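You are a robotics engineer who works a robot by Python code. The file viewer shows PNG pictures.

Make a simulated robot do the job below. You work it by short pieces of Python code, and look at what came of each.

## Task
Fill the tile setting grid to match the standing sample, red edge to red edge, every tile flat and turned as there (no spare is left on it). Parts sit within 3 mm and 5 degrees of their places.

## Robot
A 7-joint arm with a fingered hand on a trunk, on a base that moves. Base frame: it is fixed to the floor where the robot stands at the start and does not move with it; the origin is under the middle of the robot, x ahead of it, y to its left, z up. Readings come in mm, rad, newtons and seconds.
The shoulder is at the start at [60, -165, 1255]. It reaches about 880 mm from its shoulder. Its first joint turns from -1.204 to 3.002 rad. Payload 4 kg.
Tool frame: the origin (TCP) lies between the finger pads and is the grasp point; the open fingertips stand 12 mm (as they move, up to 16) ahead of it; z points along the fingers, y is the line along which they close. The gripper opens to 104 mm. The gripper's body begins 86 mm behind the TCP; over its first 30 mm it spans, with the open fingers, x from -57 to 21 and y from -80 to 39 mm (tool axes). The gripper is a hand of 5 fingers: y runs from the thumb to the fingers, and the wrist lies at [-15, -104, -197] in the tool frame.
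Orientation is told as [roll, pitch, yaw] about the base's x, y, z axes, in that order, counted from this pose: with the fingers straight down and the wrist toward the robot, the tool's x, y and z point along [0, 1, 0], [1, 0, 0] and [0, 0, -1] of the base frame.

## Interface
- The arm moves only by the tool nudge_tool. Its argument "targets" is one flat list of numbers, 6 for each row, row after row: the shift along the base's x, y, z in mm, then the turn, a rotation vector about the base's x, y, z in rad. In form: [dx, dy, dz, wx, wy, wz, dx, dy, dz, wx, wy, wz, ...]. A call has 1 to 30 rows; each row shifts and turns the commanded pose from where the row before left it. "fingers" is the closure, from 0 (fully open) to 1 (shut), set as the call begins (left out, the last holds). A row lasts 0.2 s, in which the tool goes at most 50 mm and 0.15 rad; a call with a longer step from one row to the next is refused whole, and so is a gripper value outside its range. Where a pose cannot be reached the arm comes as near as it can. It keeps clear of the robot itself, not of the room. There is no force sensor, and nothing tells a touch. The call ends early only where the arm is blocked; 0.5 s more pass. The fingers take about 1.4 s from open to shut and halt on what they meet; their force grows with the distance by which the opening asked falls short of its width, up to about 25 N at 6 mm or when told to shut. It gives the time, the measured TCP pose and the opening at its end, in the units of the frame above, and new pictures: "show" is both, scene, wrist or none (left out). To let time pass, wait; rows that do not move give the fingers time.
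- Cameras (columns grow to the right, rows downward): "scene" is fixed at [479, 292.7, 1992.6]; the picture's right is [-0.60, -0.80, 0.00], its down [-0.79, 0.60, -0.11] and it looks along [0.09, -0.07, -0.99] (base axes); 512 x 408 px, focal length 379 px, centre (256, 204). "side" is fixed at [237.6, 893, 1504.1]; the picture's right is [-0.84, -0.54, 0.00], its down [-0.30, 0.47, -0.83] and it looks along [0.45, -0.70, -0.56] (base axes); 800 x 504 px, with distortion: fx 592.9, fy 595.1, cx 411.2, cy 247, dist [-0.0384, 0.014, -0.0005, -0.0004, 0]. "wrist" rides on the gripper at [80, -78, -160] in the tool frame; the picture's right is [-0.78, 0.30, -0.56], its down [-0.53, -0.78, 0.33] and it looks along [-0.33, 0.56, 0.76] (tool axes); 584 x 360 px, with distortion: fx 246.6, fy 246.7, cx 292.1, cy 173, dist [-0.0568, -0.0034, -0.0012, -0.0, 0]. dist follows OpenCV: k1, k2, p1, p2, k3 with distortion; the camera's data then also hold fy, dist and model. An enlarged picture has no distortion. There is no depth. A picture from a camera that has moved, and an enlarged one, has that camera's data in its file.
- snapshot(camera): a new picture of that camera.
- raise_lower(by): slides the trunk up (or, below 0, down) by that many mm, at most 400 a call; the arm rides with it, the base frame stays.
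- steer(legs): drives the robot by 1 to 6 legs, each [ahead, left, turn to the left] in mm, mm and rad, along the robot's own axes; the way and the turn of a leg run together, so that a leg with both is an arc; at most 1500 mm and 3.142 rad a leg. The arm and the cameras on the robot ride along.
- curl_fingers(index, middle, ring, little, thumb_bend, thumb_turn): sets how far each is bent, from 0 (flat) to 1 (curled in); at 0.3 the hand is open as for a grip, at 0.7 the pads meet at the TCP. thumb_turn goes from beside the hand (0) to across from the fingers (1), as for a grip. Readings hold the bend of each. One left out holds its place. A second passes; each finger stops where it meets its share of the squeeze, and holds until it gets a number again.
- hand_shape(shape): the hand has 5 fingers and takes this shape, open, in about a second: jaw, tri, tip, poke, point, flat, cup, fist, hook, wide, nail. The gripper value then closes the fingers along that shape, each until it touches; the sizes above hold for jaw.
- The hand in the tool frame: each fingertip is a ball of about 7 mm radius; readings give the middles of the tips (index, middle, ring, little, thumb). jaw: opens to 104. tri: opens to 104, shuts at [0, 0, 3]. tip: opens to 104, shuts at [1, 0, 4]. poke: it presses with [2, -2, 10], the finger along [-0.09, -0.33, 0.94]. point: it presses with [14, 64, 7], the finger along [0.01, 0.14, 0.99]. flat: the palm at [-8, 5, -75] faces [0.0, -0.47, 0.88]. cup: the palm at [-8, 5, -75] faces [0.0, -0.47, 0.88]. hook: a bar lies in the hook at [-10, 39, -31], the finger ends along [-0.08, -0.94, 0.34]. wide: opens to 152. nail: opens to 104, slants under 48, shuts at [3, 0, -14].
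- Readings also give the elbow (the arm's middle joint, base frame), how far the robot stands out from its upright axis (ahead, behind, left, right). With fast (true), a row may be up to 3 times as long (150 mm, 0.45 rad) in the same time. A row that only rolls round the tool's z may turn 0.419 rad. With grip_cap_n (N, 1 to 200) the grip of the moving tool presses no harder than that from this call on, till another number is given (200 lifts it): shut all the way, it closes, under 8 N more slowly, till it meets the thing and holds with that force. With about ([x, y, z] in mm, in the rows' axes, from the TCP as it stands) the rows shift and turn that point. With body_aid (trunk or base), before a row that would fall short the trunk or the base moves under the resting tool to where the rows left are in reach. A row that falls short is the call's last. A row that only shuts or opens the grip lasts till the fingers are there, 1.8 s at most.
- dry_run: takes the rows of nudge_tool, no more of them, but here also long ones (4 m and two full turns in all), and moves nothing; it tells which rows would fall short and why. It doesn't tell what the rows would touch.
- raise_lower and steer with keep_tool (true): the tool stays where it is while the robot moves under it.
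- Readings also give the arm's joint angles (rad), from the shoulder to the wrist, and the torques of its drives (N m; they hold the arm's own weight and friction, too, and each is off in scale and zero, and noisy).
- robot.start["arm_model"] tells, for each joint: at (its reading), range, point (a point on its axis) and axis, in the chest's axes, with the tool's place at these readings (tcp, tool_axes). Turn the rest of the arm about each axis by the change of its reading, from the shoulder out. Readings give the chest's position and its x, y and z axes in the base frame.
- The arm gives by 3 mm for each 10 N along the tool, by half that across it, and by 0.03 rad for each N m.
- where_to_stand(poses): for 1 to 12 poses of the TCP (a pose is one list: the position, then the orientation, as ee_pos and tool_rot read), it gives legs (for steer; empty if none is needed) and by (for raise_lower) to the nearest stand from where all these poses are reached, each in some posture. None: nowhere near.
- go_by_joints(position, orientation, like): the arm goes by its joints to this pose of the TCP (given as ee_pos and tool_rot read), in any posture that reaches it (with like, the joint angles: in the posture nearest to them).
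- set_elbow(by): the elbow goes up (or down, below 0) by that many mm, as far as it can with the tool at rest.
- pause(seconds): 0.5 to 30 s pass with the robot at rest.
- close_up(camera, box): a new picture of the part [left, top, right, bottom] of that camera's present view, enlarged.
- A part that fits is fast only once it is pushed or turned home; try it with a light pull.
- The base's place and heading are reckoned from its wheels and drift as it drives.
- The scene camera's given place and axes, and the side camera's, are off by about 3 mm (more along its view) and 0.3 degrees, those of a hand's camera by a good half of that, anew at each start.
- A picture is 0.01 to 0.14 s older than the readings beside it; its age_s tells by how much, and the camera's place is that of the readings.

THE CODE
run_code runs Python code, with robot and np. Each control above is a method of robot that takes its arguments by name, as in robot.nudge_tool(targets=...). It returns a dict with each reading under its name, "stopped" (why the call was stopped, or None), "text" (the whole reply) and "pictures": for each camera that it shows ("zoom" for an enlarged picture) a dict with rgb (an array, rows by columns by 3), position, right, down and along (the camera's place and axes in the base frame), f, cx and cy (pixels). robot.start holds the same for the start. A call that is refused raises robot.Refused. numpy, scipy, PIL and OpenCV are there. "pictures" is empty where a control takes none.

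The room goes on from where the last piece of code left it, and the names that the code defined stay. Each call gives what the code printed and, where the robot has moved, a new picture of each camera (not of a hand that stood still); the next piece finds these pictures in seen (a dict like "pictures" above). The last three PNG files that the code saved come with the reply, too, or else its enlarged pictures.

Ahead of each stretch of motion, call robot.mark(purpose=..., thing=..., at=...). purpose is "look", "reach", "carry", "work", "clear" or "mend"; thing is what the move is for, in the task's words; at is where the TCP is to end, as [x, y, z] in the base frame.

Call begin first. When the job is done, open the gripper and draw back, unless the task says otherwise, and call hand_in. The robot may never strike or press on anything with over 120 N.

Request:
begin()

```text
The code runs in /workdir/runs/start0.
time: 0.0
ee_pos: [461.6, -245.0, 1181.8]
tool_rot: [-0.001, 0.0, 0.0]
width: 103.5
shape: jaw
bend: [0.3, 0.3, 0.3, 0.3, 0.3, 0.97]
fingertips: [[5.5, 58.4, 2.5], [-10.1, 58.8, 3.7], [-27.9, 58.7, 0.3], [-42.4, 57.6, -19.1], [-0.2, -58.2, 2.0]]
joint angles: [1.089, 1.143, -0.534, 2.208, -1.916, 1.756, -2.335]
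joint torques: [8.19, 4.65, 5.19, -0.46, -0.57, -0.63, -0.03]
elbow: [202.9, -470.2, 1201.9]
trunk travel left (down, up): [-750.0, 160.0]
robot x, y, heading: [-3.0, 0.8, 0.001]
stands out: [538.0, 240.0, 240.0, 553.0]
chest position: [3.1, -2.9, 1256.6]
chest axes: [[1.0, 0.0, -0.0019], [0.0, 1.0, 0.0033], [0.0019, -0.0033, 1.0]]
at 0 s; pictures: scene, wrist, side
```

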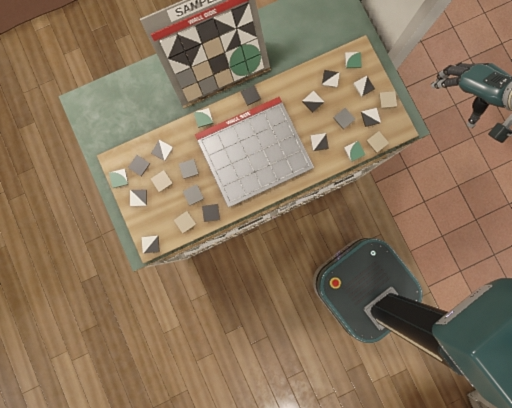

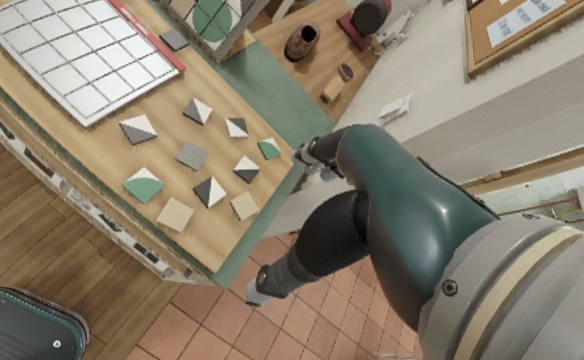

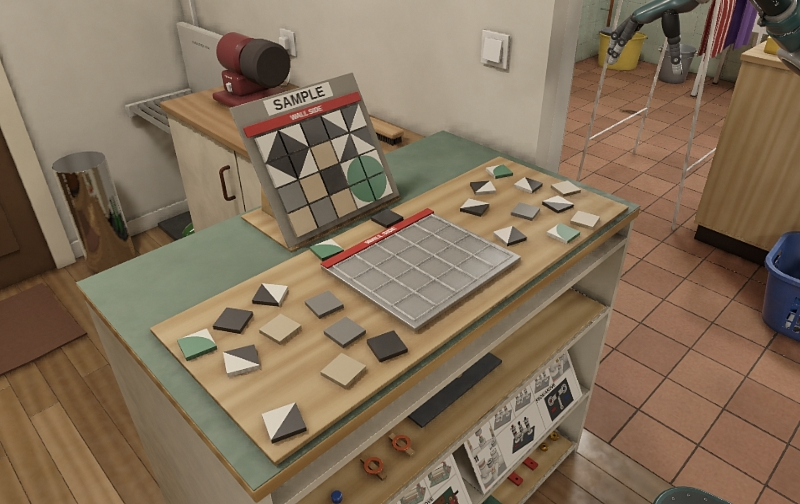

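```python
import numpy as np, cv2, json
from PIL import Image
print(robot.start.keys())
print(robot.start['arm_model'])
for k,v in robot.start['pictures'].items():
    print(k,{a:b for a,b in v.items() if a!='rgb'})
r=robot.close_up(camera='side',box=[225,65,415,255])
print(r['text'])
z1=r['pictures']['zoom']; print({a:b for a,b in z1.items() if a!='rgb'}, z1['rgb'].shape)
Image.fromarray(z1['rgb']).save('a.png')
r=robot.close_up(camera='scene',box=[140,0,290,120])
z2=r['pictures']['zoom']; print({a:b for a,b in z2.items() if a!='rgb'}, z2['rgb'].shape)
Image.fromarray(z2['rgb']).save('b.png')
r=robot.close_up(camera='scene',box=[180,80,330,220])
z3=r['pictures']['zoom']; print({a:b for a,b in z3.items() if a!='rgb'}, z3['rgb'].shape)
Image.fromarray(z3['rgb']).save('c.png')
```

```text
dict_keys(['stopped', 'text', 'time', 'ee_pos', 'tool_rot', 'width', 'shape', 'bend', 'fingertips', 'joint angles', 'joint torques', 'elbow', 'trunk travel left (down, up)', 'robot x, y, heading', 'stands out', 'chest position', 'chest axes', 'pictures', 'arm_model'])
{'at': [1.08856, 1.14337, -0.53459, 2.20819, -1.91655, 1.75528, -2.33473], 'range': [[-1.15192, 2.96706], [-0.40143, 2.56563], [-2.56563, 2.56563], [0.03491, 2.51327], [-2.86234, 2.86234], [-2.00713, 2.00713], [-3.00197, 3.00197]], 'point': [[57.7, -90.8, 0.3], [57.7, -160.8, 0.6], [95.2, -253.7, -18.7], [198.8, -466.2, -52.6], [258.5, -405.3, 7.5], [352.4, -250.1, 127.8], [385.6, -250.4, 84.0]], 'axis': [[0.0, -1.0, 0.0033], [-0.4621, -0.0029, -0.8868], [0.3677, -0.9106, -0.1886], [-0.4591, -0.3541, 0.8148], [0.4312, 0.7131, 0.5528], [-0.5752, 0.6893, -0.4405], [0.6043, -0.005, -0.7967]], 'slides': [False, False, False, False, False, False, False], 'tcp': [457.4, -236.3, -69.2], 'tool_axes': [[0.0003, 1.0, -0.006], [1.0, -0.0002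, 0.0031], [0.0031, -0.006, -1.0]]}
scene {'position': array([ 479. ,  292.7, 1992.6]), 'right': array([-0.6017, -0.7987,  0.    ]), 'down': array([-0.7939,  0.5981, -0.1101]), 'along': array([ 0.088 , -0.0663, -0.9939]), 'f': 379.4, 'cx': 256.0, 'cy': 204.0, 'age_s': 0.105}
wrist {'position': array([ 383.2, -163.8, 1341.4]), 'right': array([ 0.2962, -0.7767,  0.5558]), 'down': array([-0.7775, -0.5341, -0.3321]), 'along': array([ 0.5548, -0.3337, -0.7621]), 'f': 246.6, 'cx': 292.1, 'cy': 173.0, 'fy': 246.7, 'dist': array([-0.0568, -0.0034, -0.0012, -0.    ,  0.    ]), 'model': 'radial', 'age_s': 0.106}
side {'position': array([ 237.6,  893. , 1504.1]), 'right': array([-0.8418, -0.5397,  0.    ]), 'down': array([-0.2998,  0.4676, -0.8315]), 'along': array([ 0.4488, -0.7   , -0.5555]), 'f': 592.9, 'cx': 411.2, 'cy': 247.0, 'fy': 595.1, 'dist': array([-0.0384,  0.014 , -0.0005, -0.0004,  0.    ]), 'model': 'radial', 'age_s': 0.123}
2.66 times; it has an f, cx and cy of its own
{'position': array([ 237.6,  893. , 1504.1]), 'right': array([-0.8418, -0.5397,  0.    ]), 'down': array([-0.2998,  0.4676, -0.8315]), 'along': array([ 0.4488, -0.7   , -0.5555]), 'f': 1574.5, 'cx': 643.5, 'cy': 484.2, 'age_s': 0.123} (506, 800, 3)
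{'position': array([ 479. ,  292.7, 1992.6]), 'right': array([-0.6017, -0.7987,  0.    ]), 'down': array([-0.7939,  0.5981, -0.1101]), 'along': array([ 0.088 , -0.0663, -0.9939]), 'f': 1289.9, 'cx': 395.4, 'cy': 693.6, 'age_s': 0.105} (408, 512, 3)
{'position': array([ 479. ,  292.7, 1992.6]), 'right': array([-0.6017, -0.7987,  0.    ]), 'down': array([-0.7939,  0.5981, -0.1101]), 'along': array([ 0.088 , -0.0663, -0.9939]), 'f': 1105.6, 'cx': 258.9, 'cy': 361.4, 'age_s': 0.105} (408, 512, 3)
at 0 s; pictures: a.png, b.png, c.png
```

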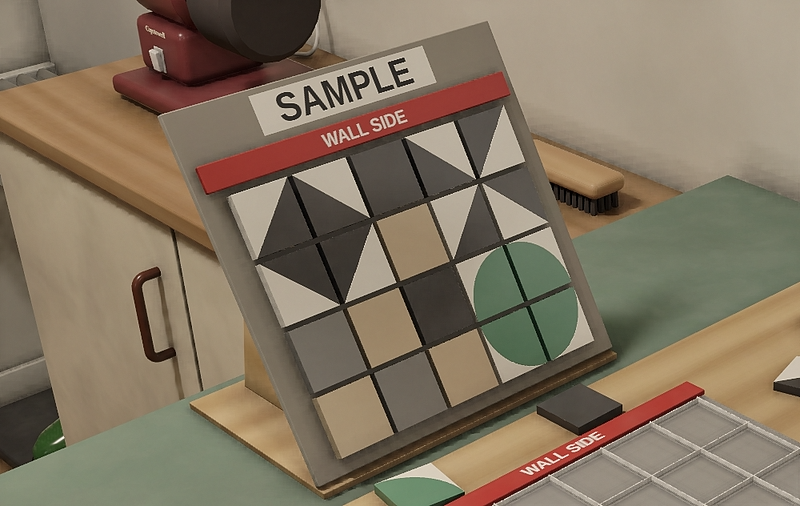

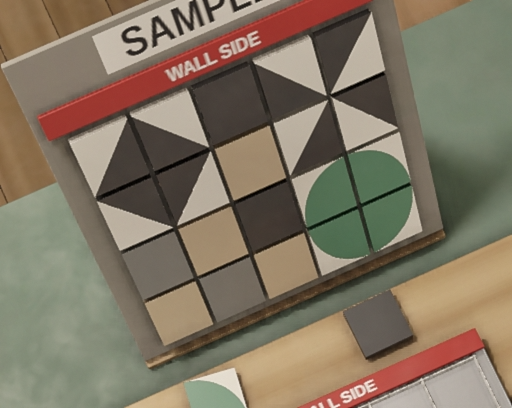

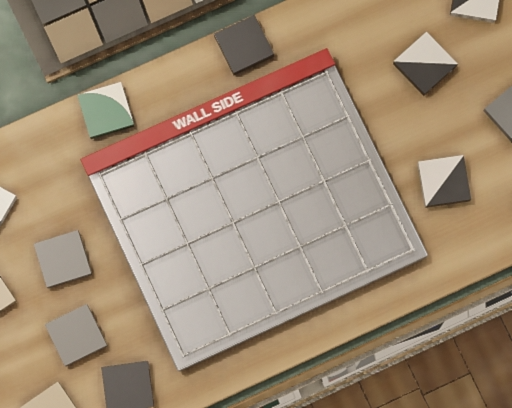

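```python
def zoom(cam,box,name=None):
    r=robot.close_up(camera=cam,box=box); z=r['pictures']['zoom']
    if name: Image.fromarray(z['rgb']).save(name)
    return z
s_grid=zoom('side',[315,195,530,335],'a.png')
s_left=zoom('side',[165,270,420,450],'b.png')
s_right=zoom('side',[445,150,615,255],'c.png')
```

```text
at 0 s; pictures: a.png, b.png, c.png
```

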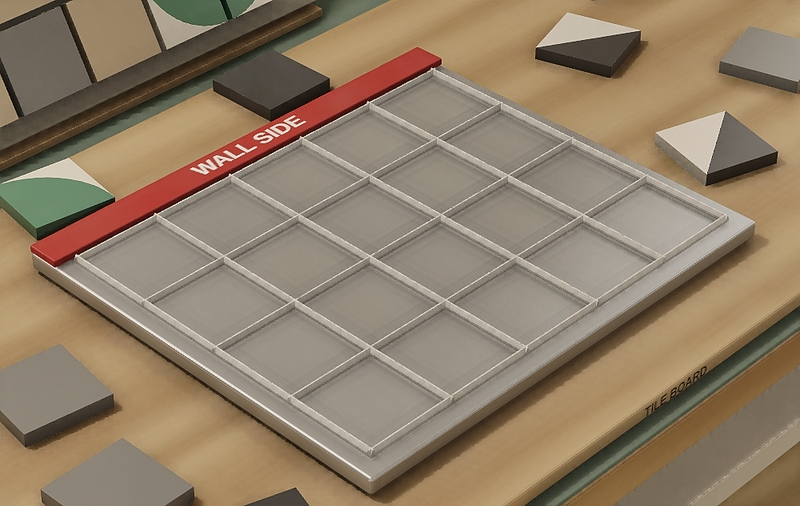

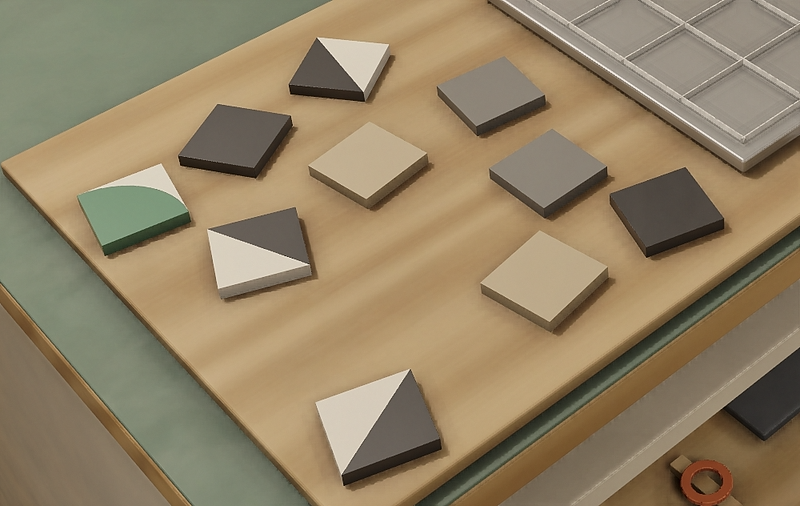

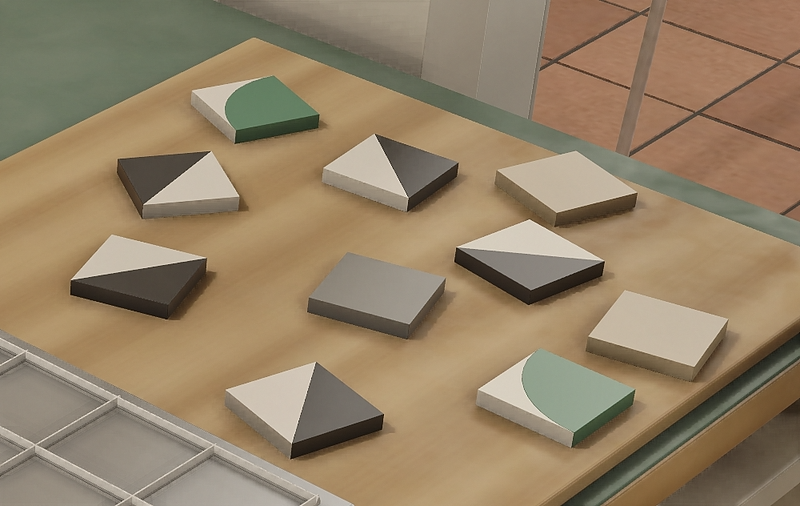

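```python
def axes(c):
    R=np.array([c['right'],c['down'],c['along']],float)
    u,s,vt=np.linalg.svd(R); return u@vt
def proj(c,P):
    P=np.atleast_2d(np.array(P,float)); q=(P-np.array(c['position']))@axes(c).T
    x=q[:,0]/q[:,2]; y=q[:,1]/q[:,2]
    if 'dist' in c and c['dist'] is not None:
        k1,k2,p1,p2,k3=c['dist']; r2=x*x+y*y; d=1+k1*r2+k2*r2*r2+k3*r2**3
        x,y=x*d+2*p1*x*y+p2*(r2+2*x*x), y*d+p1*(r2+2*y*y)+2*p2*x*y
    return np.stack([c['f']*x+c['cx'],c.get('fy',c['f'])*y+c['cy']],1)
def ray(c,uv):
    uv=np.atleast_2d(np.array(uv,float))
    K=np.array([[c['f'],0,c['cx']],[0,c.get('fy',c['f']),c['cy']],[0,0,1]])
    d=np.array(c['dist'],float) if 'dist' in c else np.zeros(5)
    n=cv2.undistortPoints(uv.reshape(-1,1,2),K,d).reshape(-1,2)
    v=np.c_[n,np.ones(len(n))]@axes(c); return v/np.linalg.norm(v,axis=1)[:,None]
def onz(c,uv,z):
    v=ray(c,uv); p=np.array(c['position'],float); return p+v*((z-p[2])/v[:,2])[:,None]
def tri(obs):
    A=np.zeros((3,3));b=np.zeros(3)
    for c,uv in obs:
        v=ray(c,uv)[0]; M=np.eye(3)-np.outer(v,v); A+=M; b+=M@np.array(c['position'])
    P=np.linalg.solve(A,b)
    return P,[float(np.linalg.norm(np.cross(ray(c,uv)[0],P-np.array(c['position'])))) for c,uv in obs]
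for a,b in [((101,172),(78,256)),((329,69),(436,69)),((414,251),(727,217)),((182,355),(372,451))]:
    print(tri([(z3,a),(s_grid,b)]))
c_grid=zoom('scene',[190,90,322,212],'a.png')
c_left=zoom('scene',[100,130,230,260],'b.png')
c_right=zoom('scene',[295,45,410,165],'c.png')
```

```text
(array([832.8746639 , 229.32001704, 875.04193689]), [1.4652987389595244, 1.465298738959234])
(array([777.62038795, -27.15427924, 874.54859736]), [2.6203163852721807, 2.6203163852718596])
(array([571.74248954,  21.59463851, 875.40273096]), [1.5006744368052003, 1.5006744368052793])
(array([628.45295666, 275.88071006, 875.10546133]), [1.9585370637279693, 1.9585370637280457])
at 0 s; pictures: a.png, b.png, c.png
```

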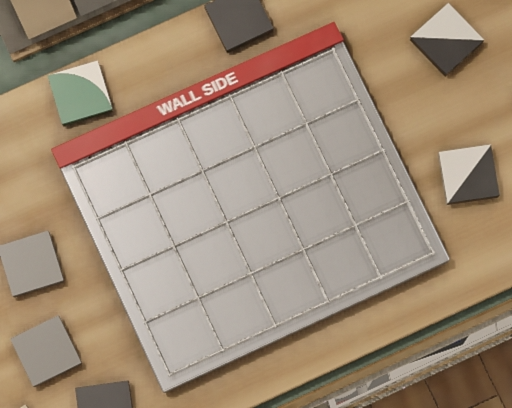

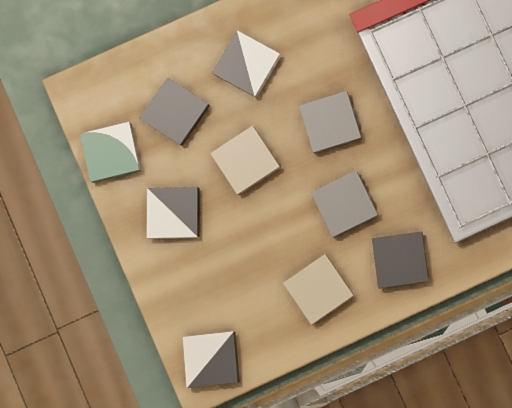

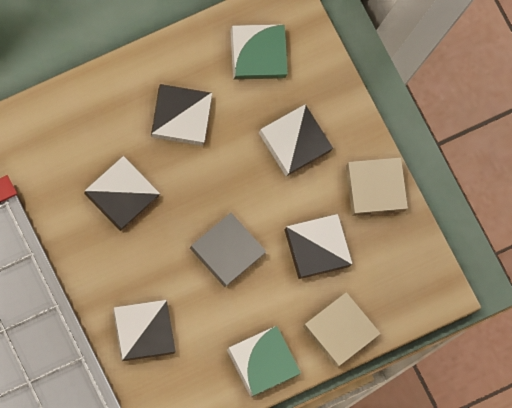

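```python
zz1=zoom('side',[375,285,455,335],'a.png')
zz2=zoom('side',[305,225,385,285],'b.png')
zz3=zoom('side',[245,395,325,450],'c.png')
for z in (zz1,zz2,zz3): print(z['f'],z['cx'],z['cy'])
```

```text
5922.9 361.7 -375.3
5013.8 960.3 185.0
5369.3 1549.1 -1339.9
at 0 s; pictures: a.png, b.png, c.png
```

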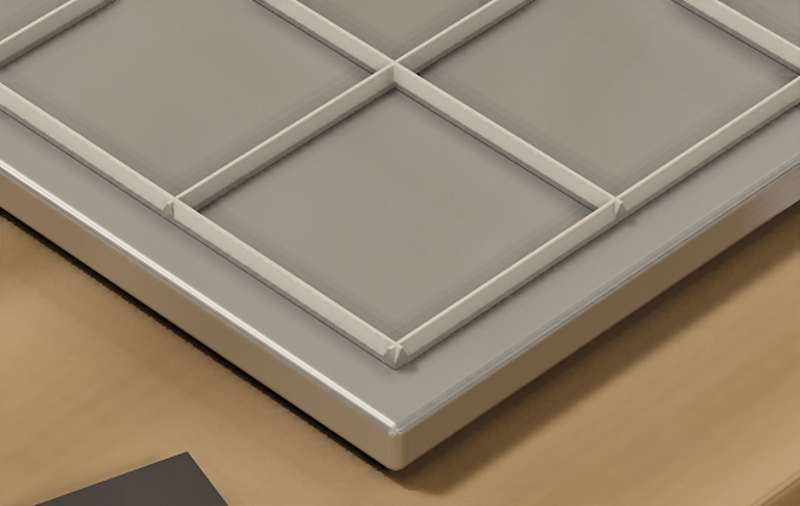

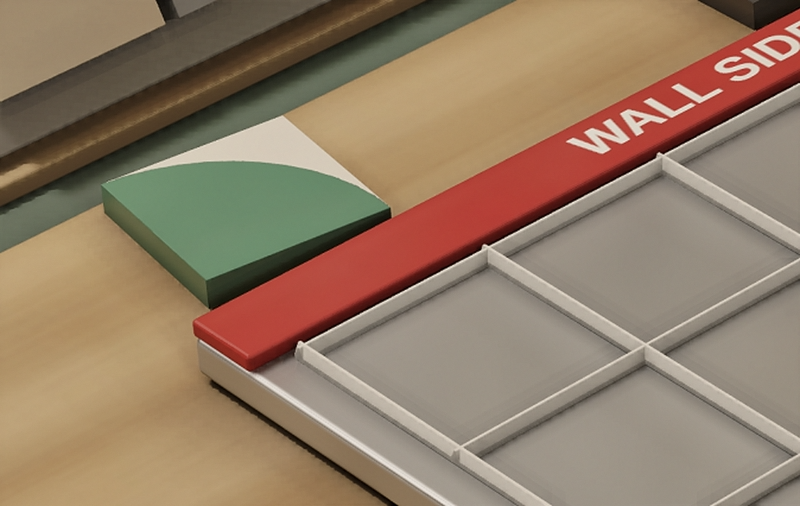

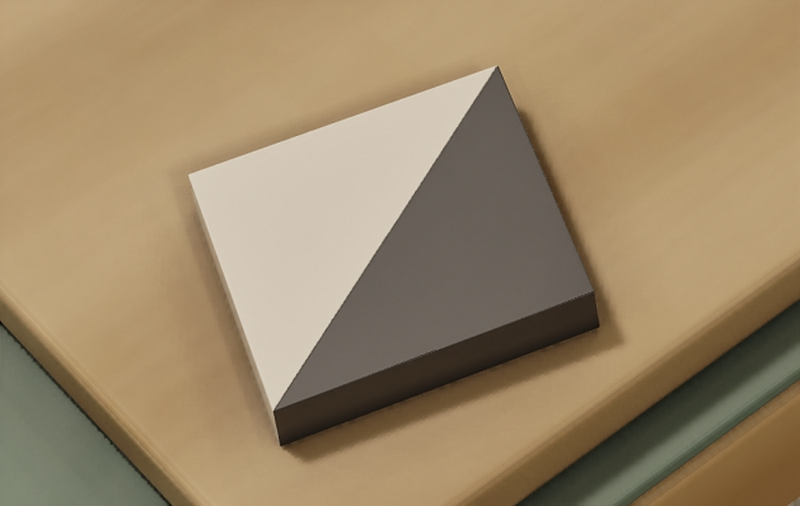

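```python
from scipy.ndimage import map_coordinates, gaussian_filter
from scipy.optimize import least_squares
SC={k:v for k,v in robot.start['pictures']['scene'].items() if k!='rgb'}
SD={k:v for k,v in robot.start['pictures']['side'].items() if k!='rgb'}
raw={
'G1':(c_left,[(80,132),(130,122),(139,172),(91,182)]),
'D1':(c_left,[(170,78),(210,105),(180,144),(140,117)]),
'T1':(c_left,[(239,30),(280,56),(255,97),(213,70)]),
'N1':(c_left,[(252,126),(279,168),(238,194),(211,152)]),
'Y1':(c_left,[(299,103),(347,91),(360,140),(312,152)]),
'Y2':(c_left,[(311,191),(356,171),(377,215),(332,236)]),
'T2':(c_left,[(147,188),(198,187),(198,238),(147,239)]),
'N2':(c_left,[(324,254),(353,295),(313,324),(283,283)]),
'D2':(c_left,[(372,236),(423,232),(427,282),(377,287)]),
'T3':(c_left,[(183,335),(234,331),(238,382),(187,387)]),
'G2':(c_grid,[(49,72),(99,61),(111,111),(61,123)]),
'D3':(c_grid,[(205,4),(251,-13),(272,32),(225,51)]),
'G3':(c_right,[(231,25),(285,24),(287,77),(233,78)]),
'T4':(c_right,[(159,84),(213,92),(205,144),(151,136)]),
'T5':(c_right,[(306,104),(332,150),(286,174),(259,129)]),
'T6':(c_right,[(123,156),(160,194),(121,229),(85,191)]),
'N3':(c_right,[(348,160),(401,157),(406,209),(352,213)]),
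'Y3':(c_right,[(231,212),(265,252),(226,285),(190,247)]),
'T7':(c_right,[(285,226),(338,214),(352,264),(299,278)]),
'T8':(c_right,[(113,304),(166,300),(174,353),(121,359)]),
'N4':(c_right,[(346,292),(379,333),(339,365),(305,324)]),
'G4':(c_right,[(227,349),(275,326),(299,372),(251,395)]),
}
def sq(x,y,a,s,z):
    c,n=np.cos(a),np.sin(a); L=np.array([[1,1],[-1,1],[-1,-1],[1,-1]])*s/2
    return np.c_[x+L[:,0]*c-L[:,1]*n, y+L[:,0]*n+L[:,1]*c, np.full(4,z)]
def fit_sq(P):
    c=P.mean(0); d=P[:,:2]-c[:2]; a=np.angle(np.mean(np.exp(4j*(np.arctan2(d[:,1],d[:,0])-np.pi/4))))/4
    return c[0],c[1],a,np.mean(np.linalg.norm(d,axis=1))*np.sqrt(2)
T0={}
for k,(c,uv) in raw.items():
    T0[k]=fit_sq(onz(c,uv,873)); print(k,np.round(T0[k],2))
def zoom_at(cam,P,half):
    C={'scene':SC,'side':SD}[cam]; u,v=proj(C,P)[0]
    W,H=(512,408) if cam=='scene' else (800,504)
    hw=half*W/H
    return zoom(cam,[max(0,u-hw),max(0,v-half),min(W,u+hw),min(H,v+half)])
ZT={}
for k,t in T0.items():
    ZT[k]={'scene':zoom_at('scene',[t[0],t[1],873],30),'side':zoom_at('side',[t[0],t[1],873],38)}
def mosaic(ims,n,size):
    ims=[cv2.resize(i,size,interpolation=cv2.INTER_AREA) for i in ims]
    while len(ims)%n: ims.append(np.zeros_like(ims[0]))
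    return np.vstack([np.hstack(ims[i:i+n]) for i in range(0,len(ims),n)])
def draw(c,Ps,col=(255,0,0),im=None,closed=True):
    im=c['rgb'].copy() if im is None else im
    for P in Ps:
        uv=proj(c,P)-0.5
        cv2.polylines(im,[np.round(uv*16).astype(np.int32)],closed,col,1,cv2.LINE_AA,4)
    return im
for cam,nm in (('scene','a.png'),('side','b.png')):
    ims=[]
    for k,t in T0.items():
        im=draw(ZT[k][cam],[sq(t[0],t[1],t[2],t[3],873)]); h,w=im.shape[:2]
        im=np.ascontiguousarray(im[h//2-160:h//2+160,w//2-200:w//2+200]); cv2.putText(im,k,(5,30),0,1,(0,0,255),2); ims.append(im)
    Image.fromarray(mosaic(ims,5,(300,240))).save(nm)
```

```text
G1 [ 8.8710e+02  5.0031e+02 -4.3000e-01  4.8500e+01]
D1 [8.8239e+02 4.2798e+02 3.2000e-01 4.7000e+01]
T1 [8.7915e+02 3.4606e+02 3.7000e-01 4.7200e+01]
N1 [ 8.0338e+02  4.0202e+02 -6.0000e-02  4.7240e+01]
Y1 [ 7.8517e+02  3.1589e+02 -3.8000e-01  4.8300e+01]
Y2 [ 7.1299e+02  3.5110e+02 -2.0000e-01  4.7000e+01]
T2 [ 8.0325e+02  4.8639e+02 -6.2000e-01  4.8530e+01]
N2 [ 6.6165e+02  4.1825e+02 -1.0000e-02  4.7240e+01]
D2 [ 6.3817e+02  3.4038e+02 -5.5000e-01  4.7930e+01]
T3 [ 6.6933e+02  5.3692e+02 -5.5000e-01  4.7950e+01]
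G2 [ 8.8646e+02  1.8645e+02 -4.1000e-01  4.7780e+01]
D3 [ 8.5516e+02  2.9690e+01 -2.5000e-01  4.6830e+01]
G3 [ 7.5519e+02 -2.9328e+02 -6.3000e-01  5.0010e+01]
T4 [ 750.3  -200.08    0.76   49.65]
T5 [ 6.6965e+02 -2.6749e+02 -1.6000e-01  4.8550e+01]
T6 [ 7.2468e+02 -1.1143e+02  1.0000e-01  4.7990e+01]
N3 [ 5.9244e+02 -2.9900e+02 -5.9000e-01  4.8780e+01]
Y3 [ 6.2628e+02 -1.5481e+02  6.0000e-02  4.7730e+01]
T7 [ 5.8003e+02 -2.2159e+02 -4.1000e-01  4.8910e+01]
T8 [ 6.1399e+02 -4.9090e+01 -5.3000e-01  4.8540e+01]
N4 [ 5.0797e+02 -1.9058e+02  1.0000e-02  4.7070e+01]
G4 [ 5.2765e+02 -1.1611e+02 -2.0000e-01  4.7120e+01]
at 0 s; pictures: a.png, b.png
```

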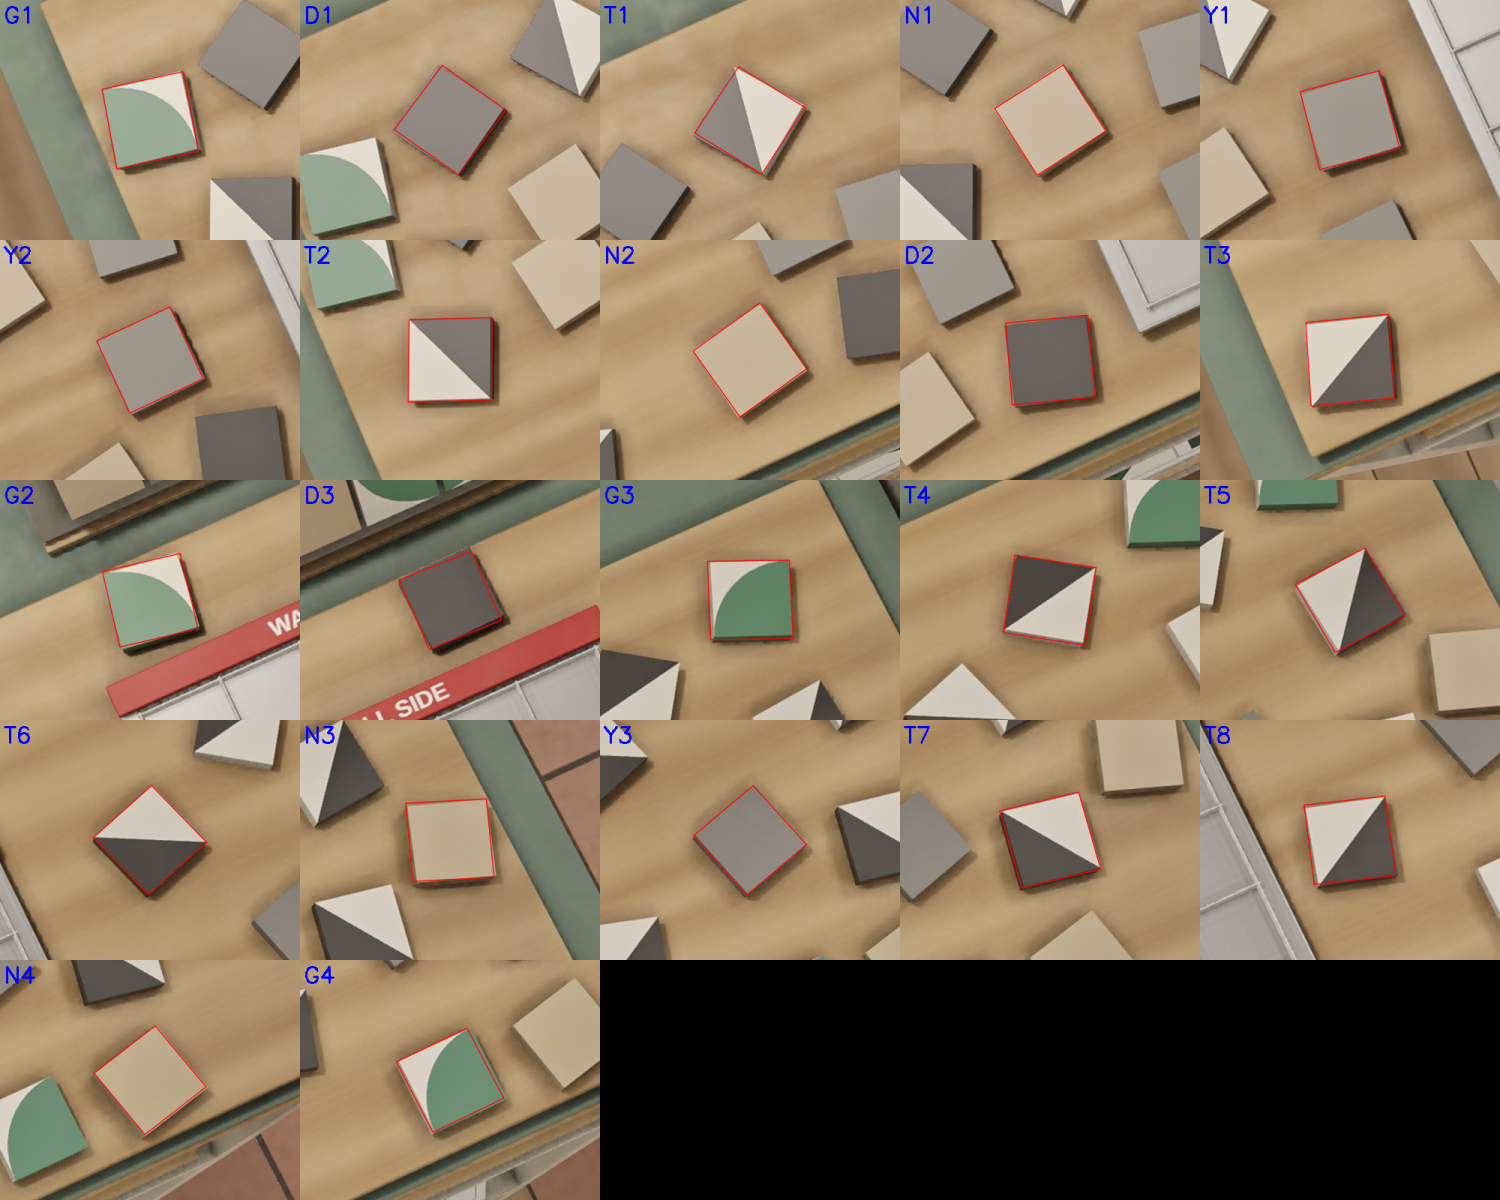

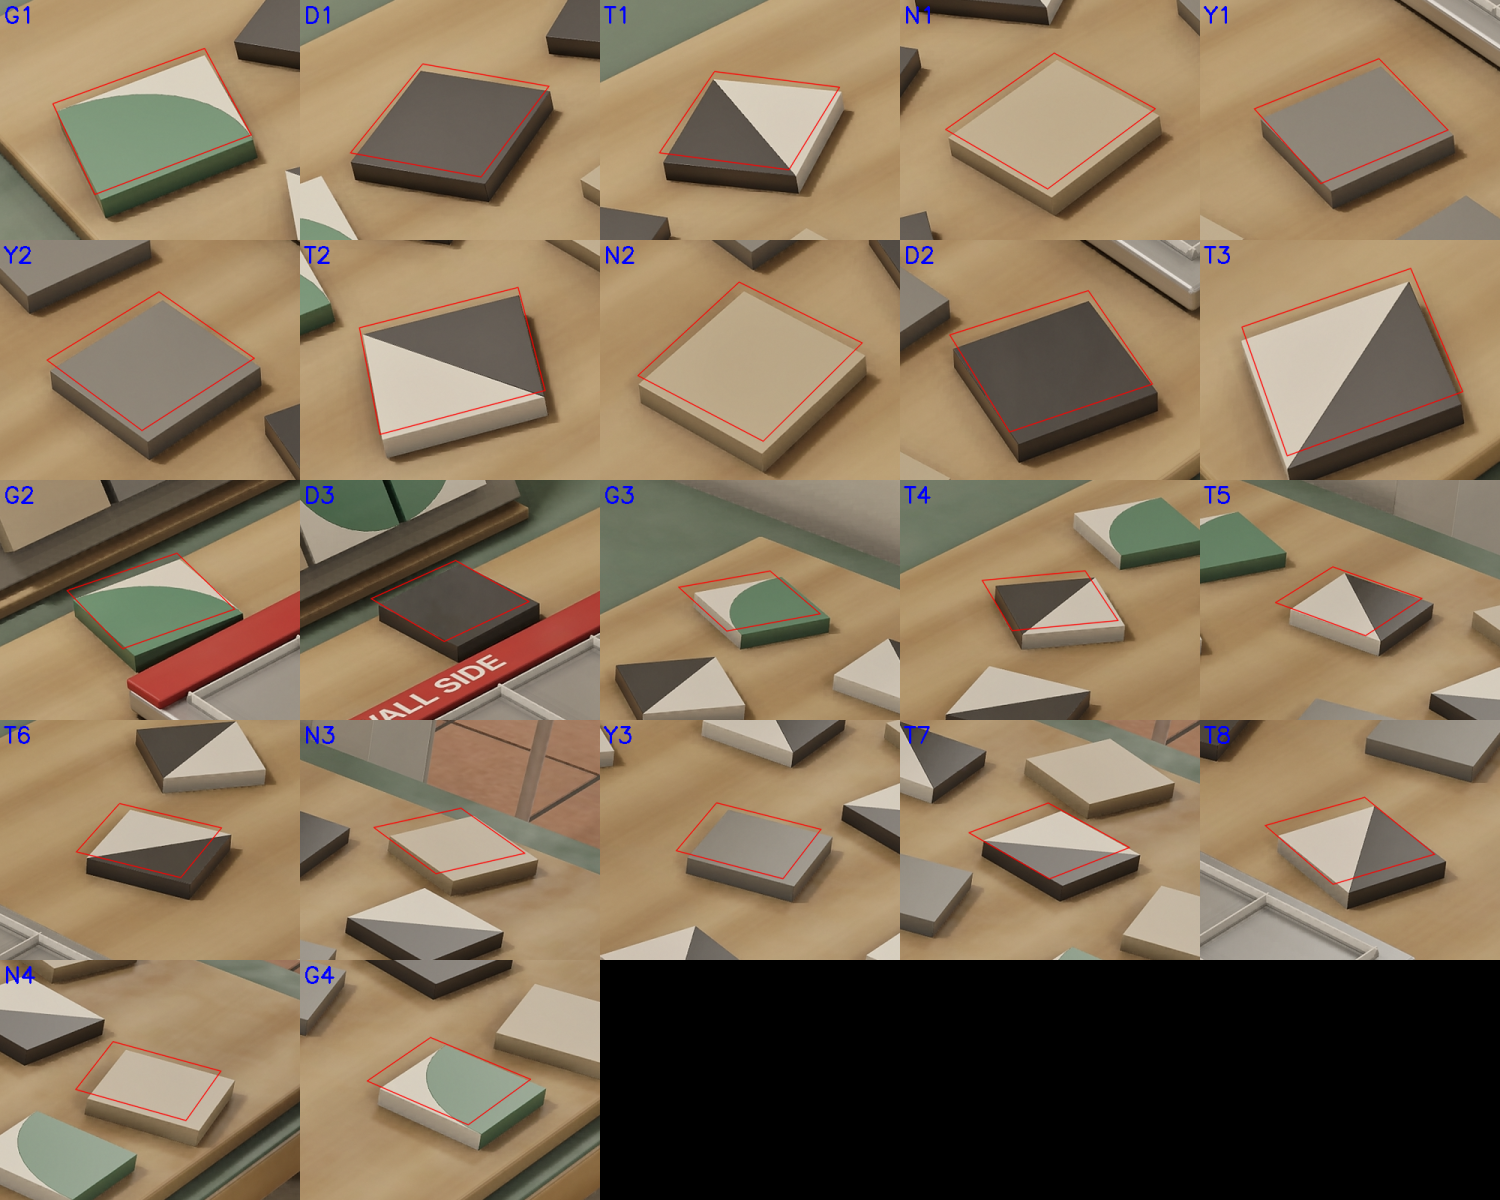

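```python
from scipy.spatial.transform import Rotation as Rot
def corr(c,d):
    # d: 3 shift (camera axes, mm), 3 turn (camera axes, rad)
    R=axes(c); o=dict(c); o['position']=np.array(c['position'],float)+np.array(d[:3])@R
    R2=Rot.from_rotvec(d[3:6]).as_matrix().T@R
    o['right'],o['down'],o['along']=R2; return o
def cuboid_edges(t,s,zt,h,cam,sides=True):
    top=sq(t[0],t[1],t[2],s,zt); bot=top-[0,0,h]; E=[]; vis=[]
    for i in range(4):
        j=(i+1)%4; m=(top[i]+top[j])/2; n=m-top.mean(0); n/=np.linalg.norm(n)
        v=np.array(cam['position'])-m; v/=np.linalg.norm(v); vis.append(float(n@v))
    return top,bot,vis
def find_edge(c,A,B,w,n=12,f0=0.12,f1=0.88,sig=1.0):
    # strongest straight colour edge within +-w px of the projected segment
    if '_g' not in c: c['_g']=gaussian_filter(c['rgb'].astype(np.float32),(sig,sig,0))
    im=c['_g']; ts=np.linspace(f0,f1,n*3)
    uv=proj(c,A[None]*(1-ts[:,None])+B[None]*ts[:,None]); d=uv[-1]-uv[0]; L=np.linalg.norm(d); d/=L; nn=np.array([-d[1],d[0]])
    H,W=im.shape[:2]
    if uv.min()<w+2 or uv[:,0].max()>W-w-2 or uv[:,1].max()>H-w-2: return None
    st=0.25; os_=np.arange(-w-1,w+1.001,st)
    pts=uv[:,None,:]+os_[None,:,None]*nn-0.5
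    pr=np.stack([map_coordinates(im[...,k],[pts[...,1],pts[...,0]],order=1) for k in range(3)],-1)
    g=np.linalg.norm(pr[:,4:]-pr[:,:-4],axis=-1); og=os_[2:-2]
    g=np.sqrt(g+1e-3)
    x=np.linspace(-1,1,len(ts)); best=(-1,0,0)
    for sl in np.arange(-w*0.7,w*0.7+1e-6,0.25):
        idx=np.arange(len(og))[None,:]+np.round(sl*x/st).astype(int)[:,None]
        ok=(idx>=0)&(idx<len(og)); sc=(np.take_along_axis(g,np.clip(idx,0,len(og)-1),1)*ok).mean(0)
        k=sc.argmax()
        if sc[k]>best[0]: best=(sc[k],og[k],sl)
    cen=best[1]+best[2]*x; offs=[]
    for i in range(len(ts)):
        m=np.abs(og-cen[i])<=1.75; gg=g[i,m]**4
        offs.append((gg*og[m]).sum()/gg.sum() if m.any() else cen[i])
    offs=np.array(offs); p=np.polyfit(x,offs,1)
    for _ in range(3):
        r=offs-np.polyval(p,x); p=np.polyfit(x,offs,1,w=1/np.sqrt(1+(r/0.3)**2))
    o=np.polyval(p,x)
    return dict(uv=np.array([uv[0]+nn*o[0],uv[-1]+nn*o[-1]]),score=best[0]**2,rms=float(np.std(offs-o)),off=(o[0],o[-1]))
def line_res(c,A,B,uv):
    # px distance of measured points to the model line (through rays, so distortion is handled)
    p=np.array(c['position']); n=np.cross(A-p,B-p); n/=np.linalg.norm(n)
    return (ray(c,uv)@n)
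# first a coarse adjustment from hand-read corners
hand={'T3':(s_left,[(316,403),(411,370),(441,440),(342,474)]),'G1':(s_left,[(78,197),(162,164),(189,209),(104,246)]),
'Y1':(s_left,[(437,91),(503,57),(545,92),(477,125)]),'G3':(s_right,[(192,90),(273,76),(319,114),(235,130)]),
'N4':(s_right,[(587,337),(626,291),(728,318),(696,367)]),'T8':(s_right,[(225,390),(317,362),(383,415),(292,443)])}
def f(p):
    r=[]
    for k,(c,uv) in hand.items():
        t=T0[k]; P=sq(t[0],t[1],t[2],47.5,p[6]); q=proj(corr(c,p[:6]),P); uv=np.array(uv,float)
        r+=list((q.mean(0)-uv.mean(0))/3)
    return np.r_[r,p[:3]/3,p[3:6]/0.005,(p[6]-873)/1]
s=least_squares(f,np.r_[np.zeros(6),873],x_scale=[1,1,1,.001,.001,.001,1]); print(s.x,np.round(s.fun,1))
CAL={'scene':np.zeros(6),'side':s.x[:6].copy()}
TT={k:np.array(t[:3]) for k,t in T0.items()}; S=47.5; ZTOP=873.; TH=9.
def measure_tile(z,cam,t,S,zt,h,w_mm,bottom=False,cal=None):
    c=corr(z,CAL[cam]) if cal is None else cal; 
    if '_g' in z: c['_g']=z['_g']
    top,bot,vis=cuboid_edges(t,S,zt,h,c); out=[]
    dist=np.linalg.norm(top.mean(0)-c['position']); ppm=c['f']/dist
    for i in range(4):
        j=(i+1)%4
        if 0<vis[i]<0.25: continue
        e=find_edge(c,top[i],top[j],max(2,w_mm*ppm))
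        if e: out.append(('t',i,e))
        if bottom and vis[i]>0.3:
            e=find_edge(c,bot[i],bot[j],max(2,w_mm*ppm))
            if e: out.append(('b',i,e))
    z['_g']=c.get('_g'); 
    if z['_g'] is None: del z['_g']
    return out
names=list(TT)
for it,wm in enumerate((1.8,1.2,0.8)):
    OBS=[(k,cam,o) for k in names for cam in ('scene','side') for o in measure_tile(ZT[k][cam],cam,TT[k],S,ZTOP,TH,wm,bottom=(cam=='side'))]
    pre=[]
    for k,cam,(tb,i,e) in OBS:
        z=ZT[k][cam]; pre.append(ray(z,e['uv'])@axes(z).T)
    def f(p):
        cs={'scene':corr(SC,p[0:6]),'side':corr(SD,p[6:12])}; Rs={a:axes(b) for a,b in cs.items()}
        tops={k:sq(*p[15+3*n:18+3*n],p[12],p[13]) for n,k in enumerate(names)}; r=[]
        for (k,cam,(tb,i,e)),v in zip(OBS,pre):
            top=tops[k]-(0 if tb=='t' else np.array([0,0,p[14]])); A=top[i]-cs[cam]['position']; B=top[(i+1)%4]-cs[cam]['position']
            n=np.cross(A,B); n/=np.linalg.norm(n); r+=list((v@Rs[cam])@n*np.linalg.norm(A)/(0.15 if tb=='t' else 0.4))
        return np.r_[r,p[0:3]/3,p[3:6]/0.004,p[6:9]/3,p[9:12]/0.004]
    p0=np.r_[CAL['scene'],CAL['side'],S,ZTOP,TH,np.concatenate([TT[k] for k in names])]
    xs=np.r_[[1,1,1,.001,.001,.001]*2,1,1,1,[1,1,.02]*len(names)]
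    s=least_squares(f,p0,x_scale=xs,loss='soft_l1',max_nfev=25); p=s.x
    CAL['scene'],CAL['side']=p[:6],p[6:12]; S,ZTOP,TH=p[12:15]
    for n,k in enumerate(names): TT[k]=p[15+3*n:18+3*n]
    print(len(OBS),np.round(p[:15],4),np.median(np.abs(s.fun)),np.percentile(np.abs(s.fun),95))
for k in names: print(k,np.round(TT[k][:2],1),round(np.degrees(TT[k][2]),1))
for cam,nm in (('scene','a.png'),('side','b.png')):
    ims=[]
    for k,t in TT.items():
        im=draw(corr(ZT[k][cam],CAL[cam]),[sq(*t,S,ZTOP)]+([sq(*t,S,ZTOP-TH)] if cam=='side' else [])); h,w=im.shape[:2]
        im=np.ascontiguousarray(im[h//2-160:h//2+160,w//2-200:w//2+200]); cv2.putText(im,k,(5,30),0,1,(0,0,255),2); ims.append(im)
    Image.fromarray(mosaic(ims,5,(300,240))).save(nm)
```

```text
[ 6.07221988e-01 -1.86030272e+00  3.37334623e+00  1.02090434e-03
 -3.68471399e-03 -2.48933269e-03  8.73036330e+02] [ 0.7 -0.6  0.   0.2  0.2 -0.1 -0.2  0.6 -0.1 -0.2 -0.4 -0.2  0.2 -0.6
  1.1  0.2 -0.7 -0.5  0. ]
183 [-1.048600e+00  2.038300e+00  1.693400e+00 -1.000000e-03 -1.300000e-03
  4.000000e-03  4.208000e-01 -3.793700e+00  5.656000e-01 -1.900000e-03
 -3.200000e-03 -1.000000e-03  4.755350e+01  8.745173e+02  8.031600e+00] 0.2636534352436747 3.7407644252531025
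183 [-5.880000e-01  5.806000e-01  6.852000e-01 -7.000000e-04 -3.000000e-04
  4.100000e-03  3.965000e-01 -1.042100e+00  1.854000e-01 -1.600000e-03
 -3.000000e-03 -1.000000e-03  4.786440e+01  8.686666e+02  7.907300e+00] 0.20578023774336607 1.3358063774797495
183 [-5.743000e-01  4.958000e-01  5.877000e-01 -6.000000e-04 -2.000000e-04
  4.100000e-03  3.720000e-01 -8.937000e-01  1.559000e-01 -1.600000e-03
 -3.000000e-03 -1.000000e-03  4.788700e+01  8.682895e+02  7.890900e+00] 0.1966100210799479 1.1894656514444317
G1 [889.9 501.3] -23.3
D1 [885.4 429.5] 19.9
T1 [881.4 347.1] 23.9
N1 [805.2 402.9] -3.2
Y1 [786.1 316.2] -19.6
Y2 [713.6 352.1] -10.7
T2 [806.1 487.4] -35.6
N2 [662.7 419.9] -2.2
D2 [638.5 341.8] -29.2
T3 [670.6 539.6] -31.0
G2 [887.2 186.5] -20.3
D3 [856.2  27.5] -11.1
G3 [ 753.8 -295.8] -35.6
T4 [ 749.7 -201.7] 42.8
T5 [ 667.6 -269.5] -7.4
T6 [ 724.  -112.4] 5.2
N3 [ 589.3 -300.2] -32.2
Y3 [ 624.8 -155.9] 3.0
T7 [ 577.8 -222.6] -23.3
T8 [611.9 -49.7] -28.9
N4 [ 505.5 -190.7] 0.4
G4 [ 525.1 -117.3] -12.2
at 0 s; pictures: a.png, b.png
```

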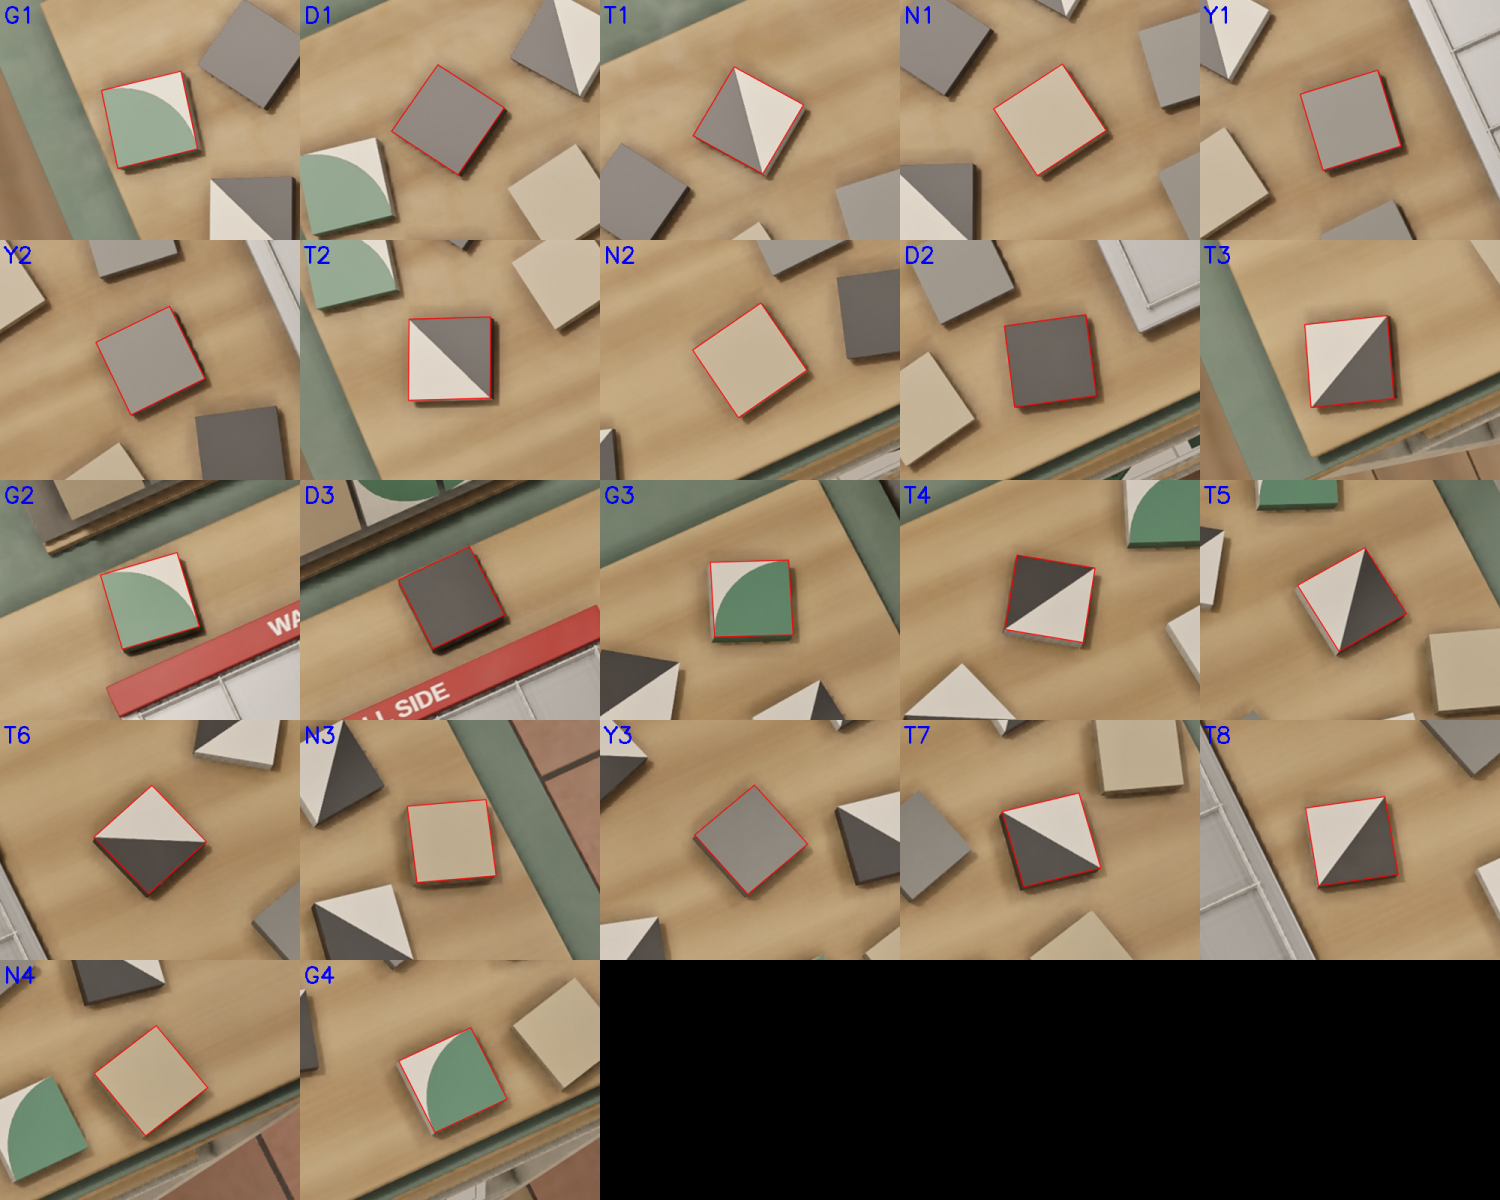

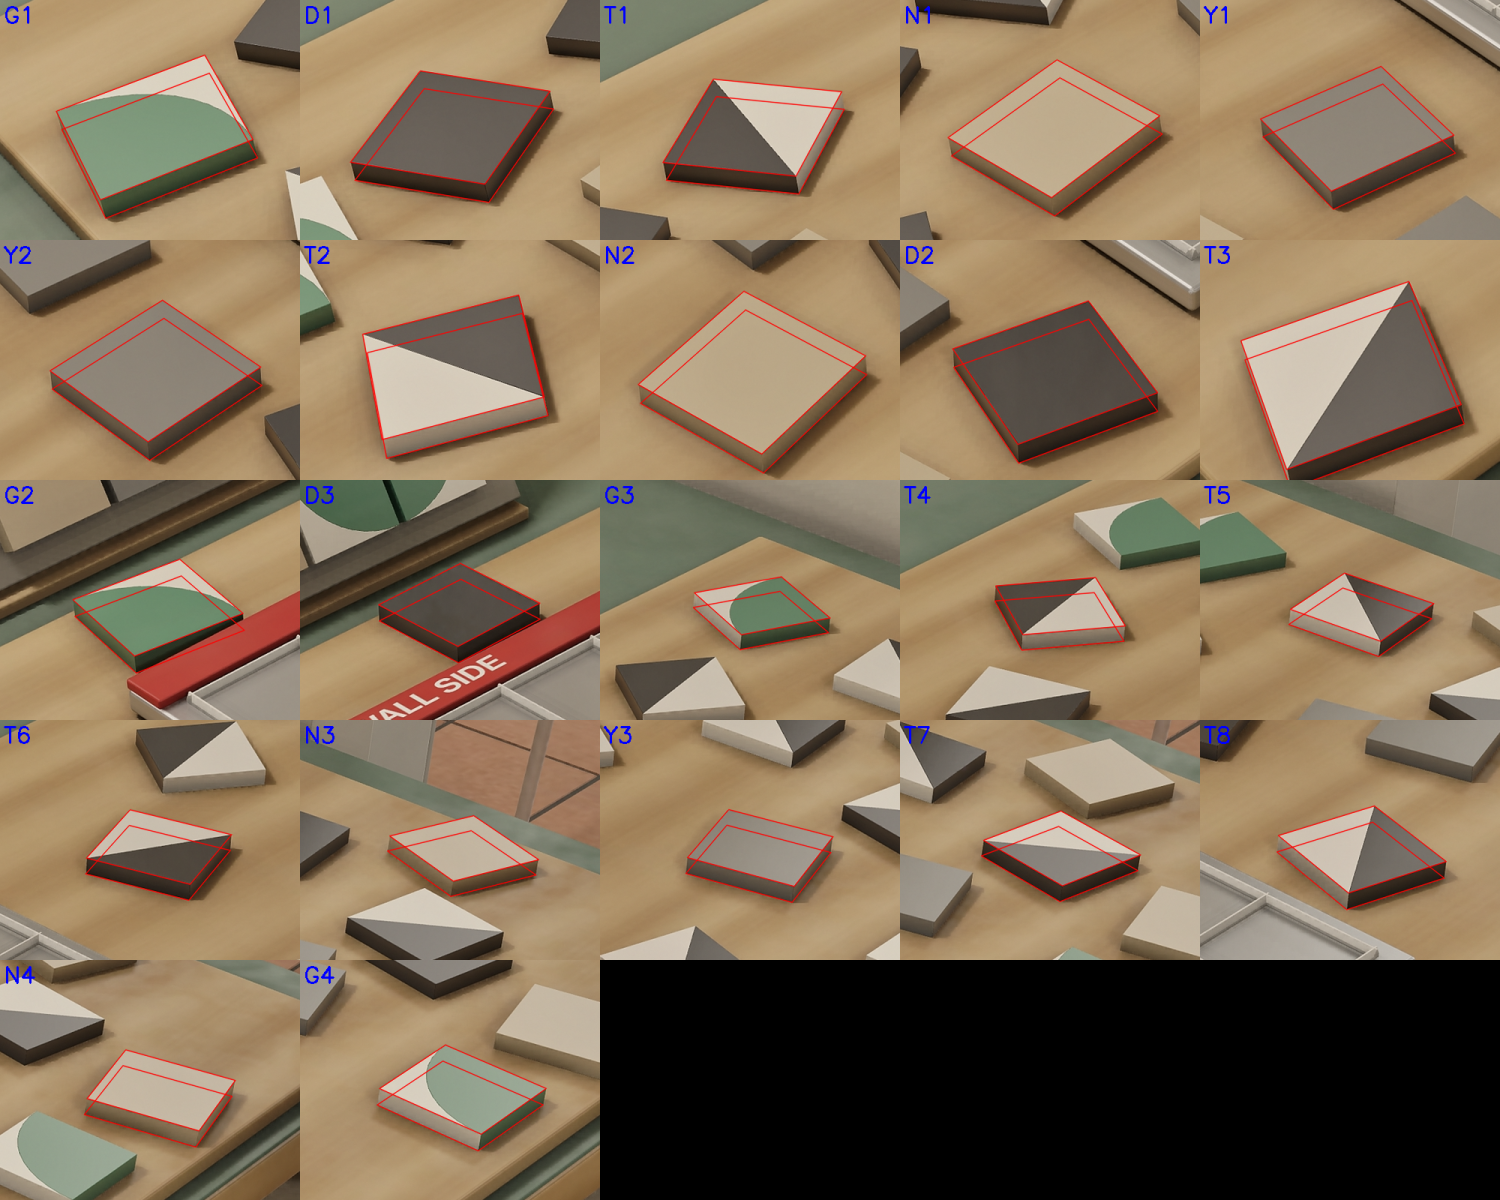

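```python
def gpt(g,r,c,z=None):
    # r: 0 at the wall side .. 4, c: 0 left .. 5 (lines); g = x,y,yaw,pitch,z
    u=np.array([np.cos(g[2]),np.sin(g[2])]); v=np.array([-u[1],u[0]])
    return np.r_[g[:2]+u*(2-r)*g[3]+v*(2.5-c)*g[3], g[4] if z is None else z]
G=np.array([702.5,125,np.radians(-12.3),52.5,871.])
ims=[];ZG={}
for (r,c) in [(0,0),(0,5),(4,0),(4,5),(1,1),(1,4),(3,1),(3,4),(2,2)]:
    ZG[r,c]={'scene':zoom_at('scene',gpt(G,r,c),25),'side':zoom_at('side',gpt(G,r,c),25)}
def showG():
  for cam,nm in (('scene','a.png'),('side','b.png')):
    ims=[]
    for (r,c),zs in ZG.items():
        cc=corr(zs[cam],CAL[cam]); im=zs[cam]['rgb'].copy(); u,v=proj(cc,gpt(G,r,c))[0]
        u0,v0=int(u)-60,int(v)-45
        im=cv2.resize(im[v0:v0+90,u0:u0+120],None,fx=4,fy=4,interpolation=cv2.INTER_CUBIC)
        cv2.drawMarker(im,(int((u-u0)*4),int((v-v0)*4)),(255,0,0),0,12,1); cv2.putText(im,f'{r},{c} {u0},{v0}',(5,20),0,.6,(0,0,255),1); ims.append(im)
    Image.fromarray(mosaic(ims,3,(480,360))).save(nm)
showG()
```

```text
at 0 s; pictures: a.png, b.png
```

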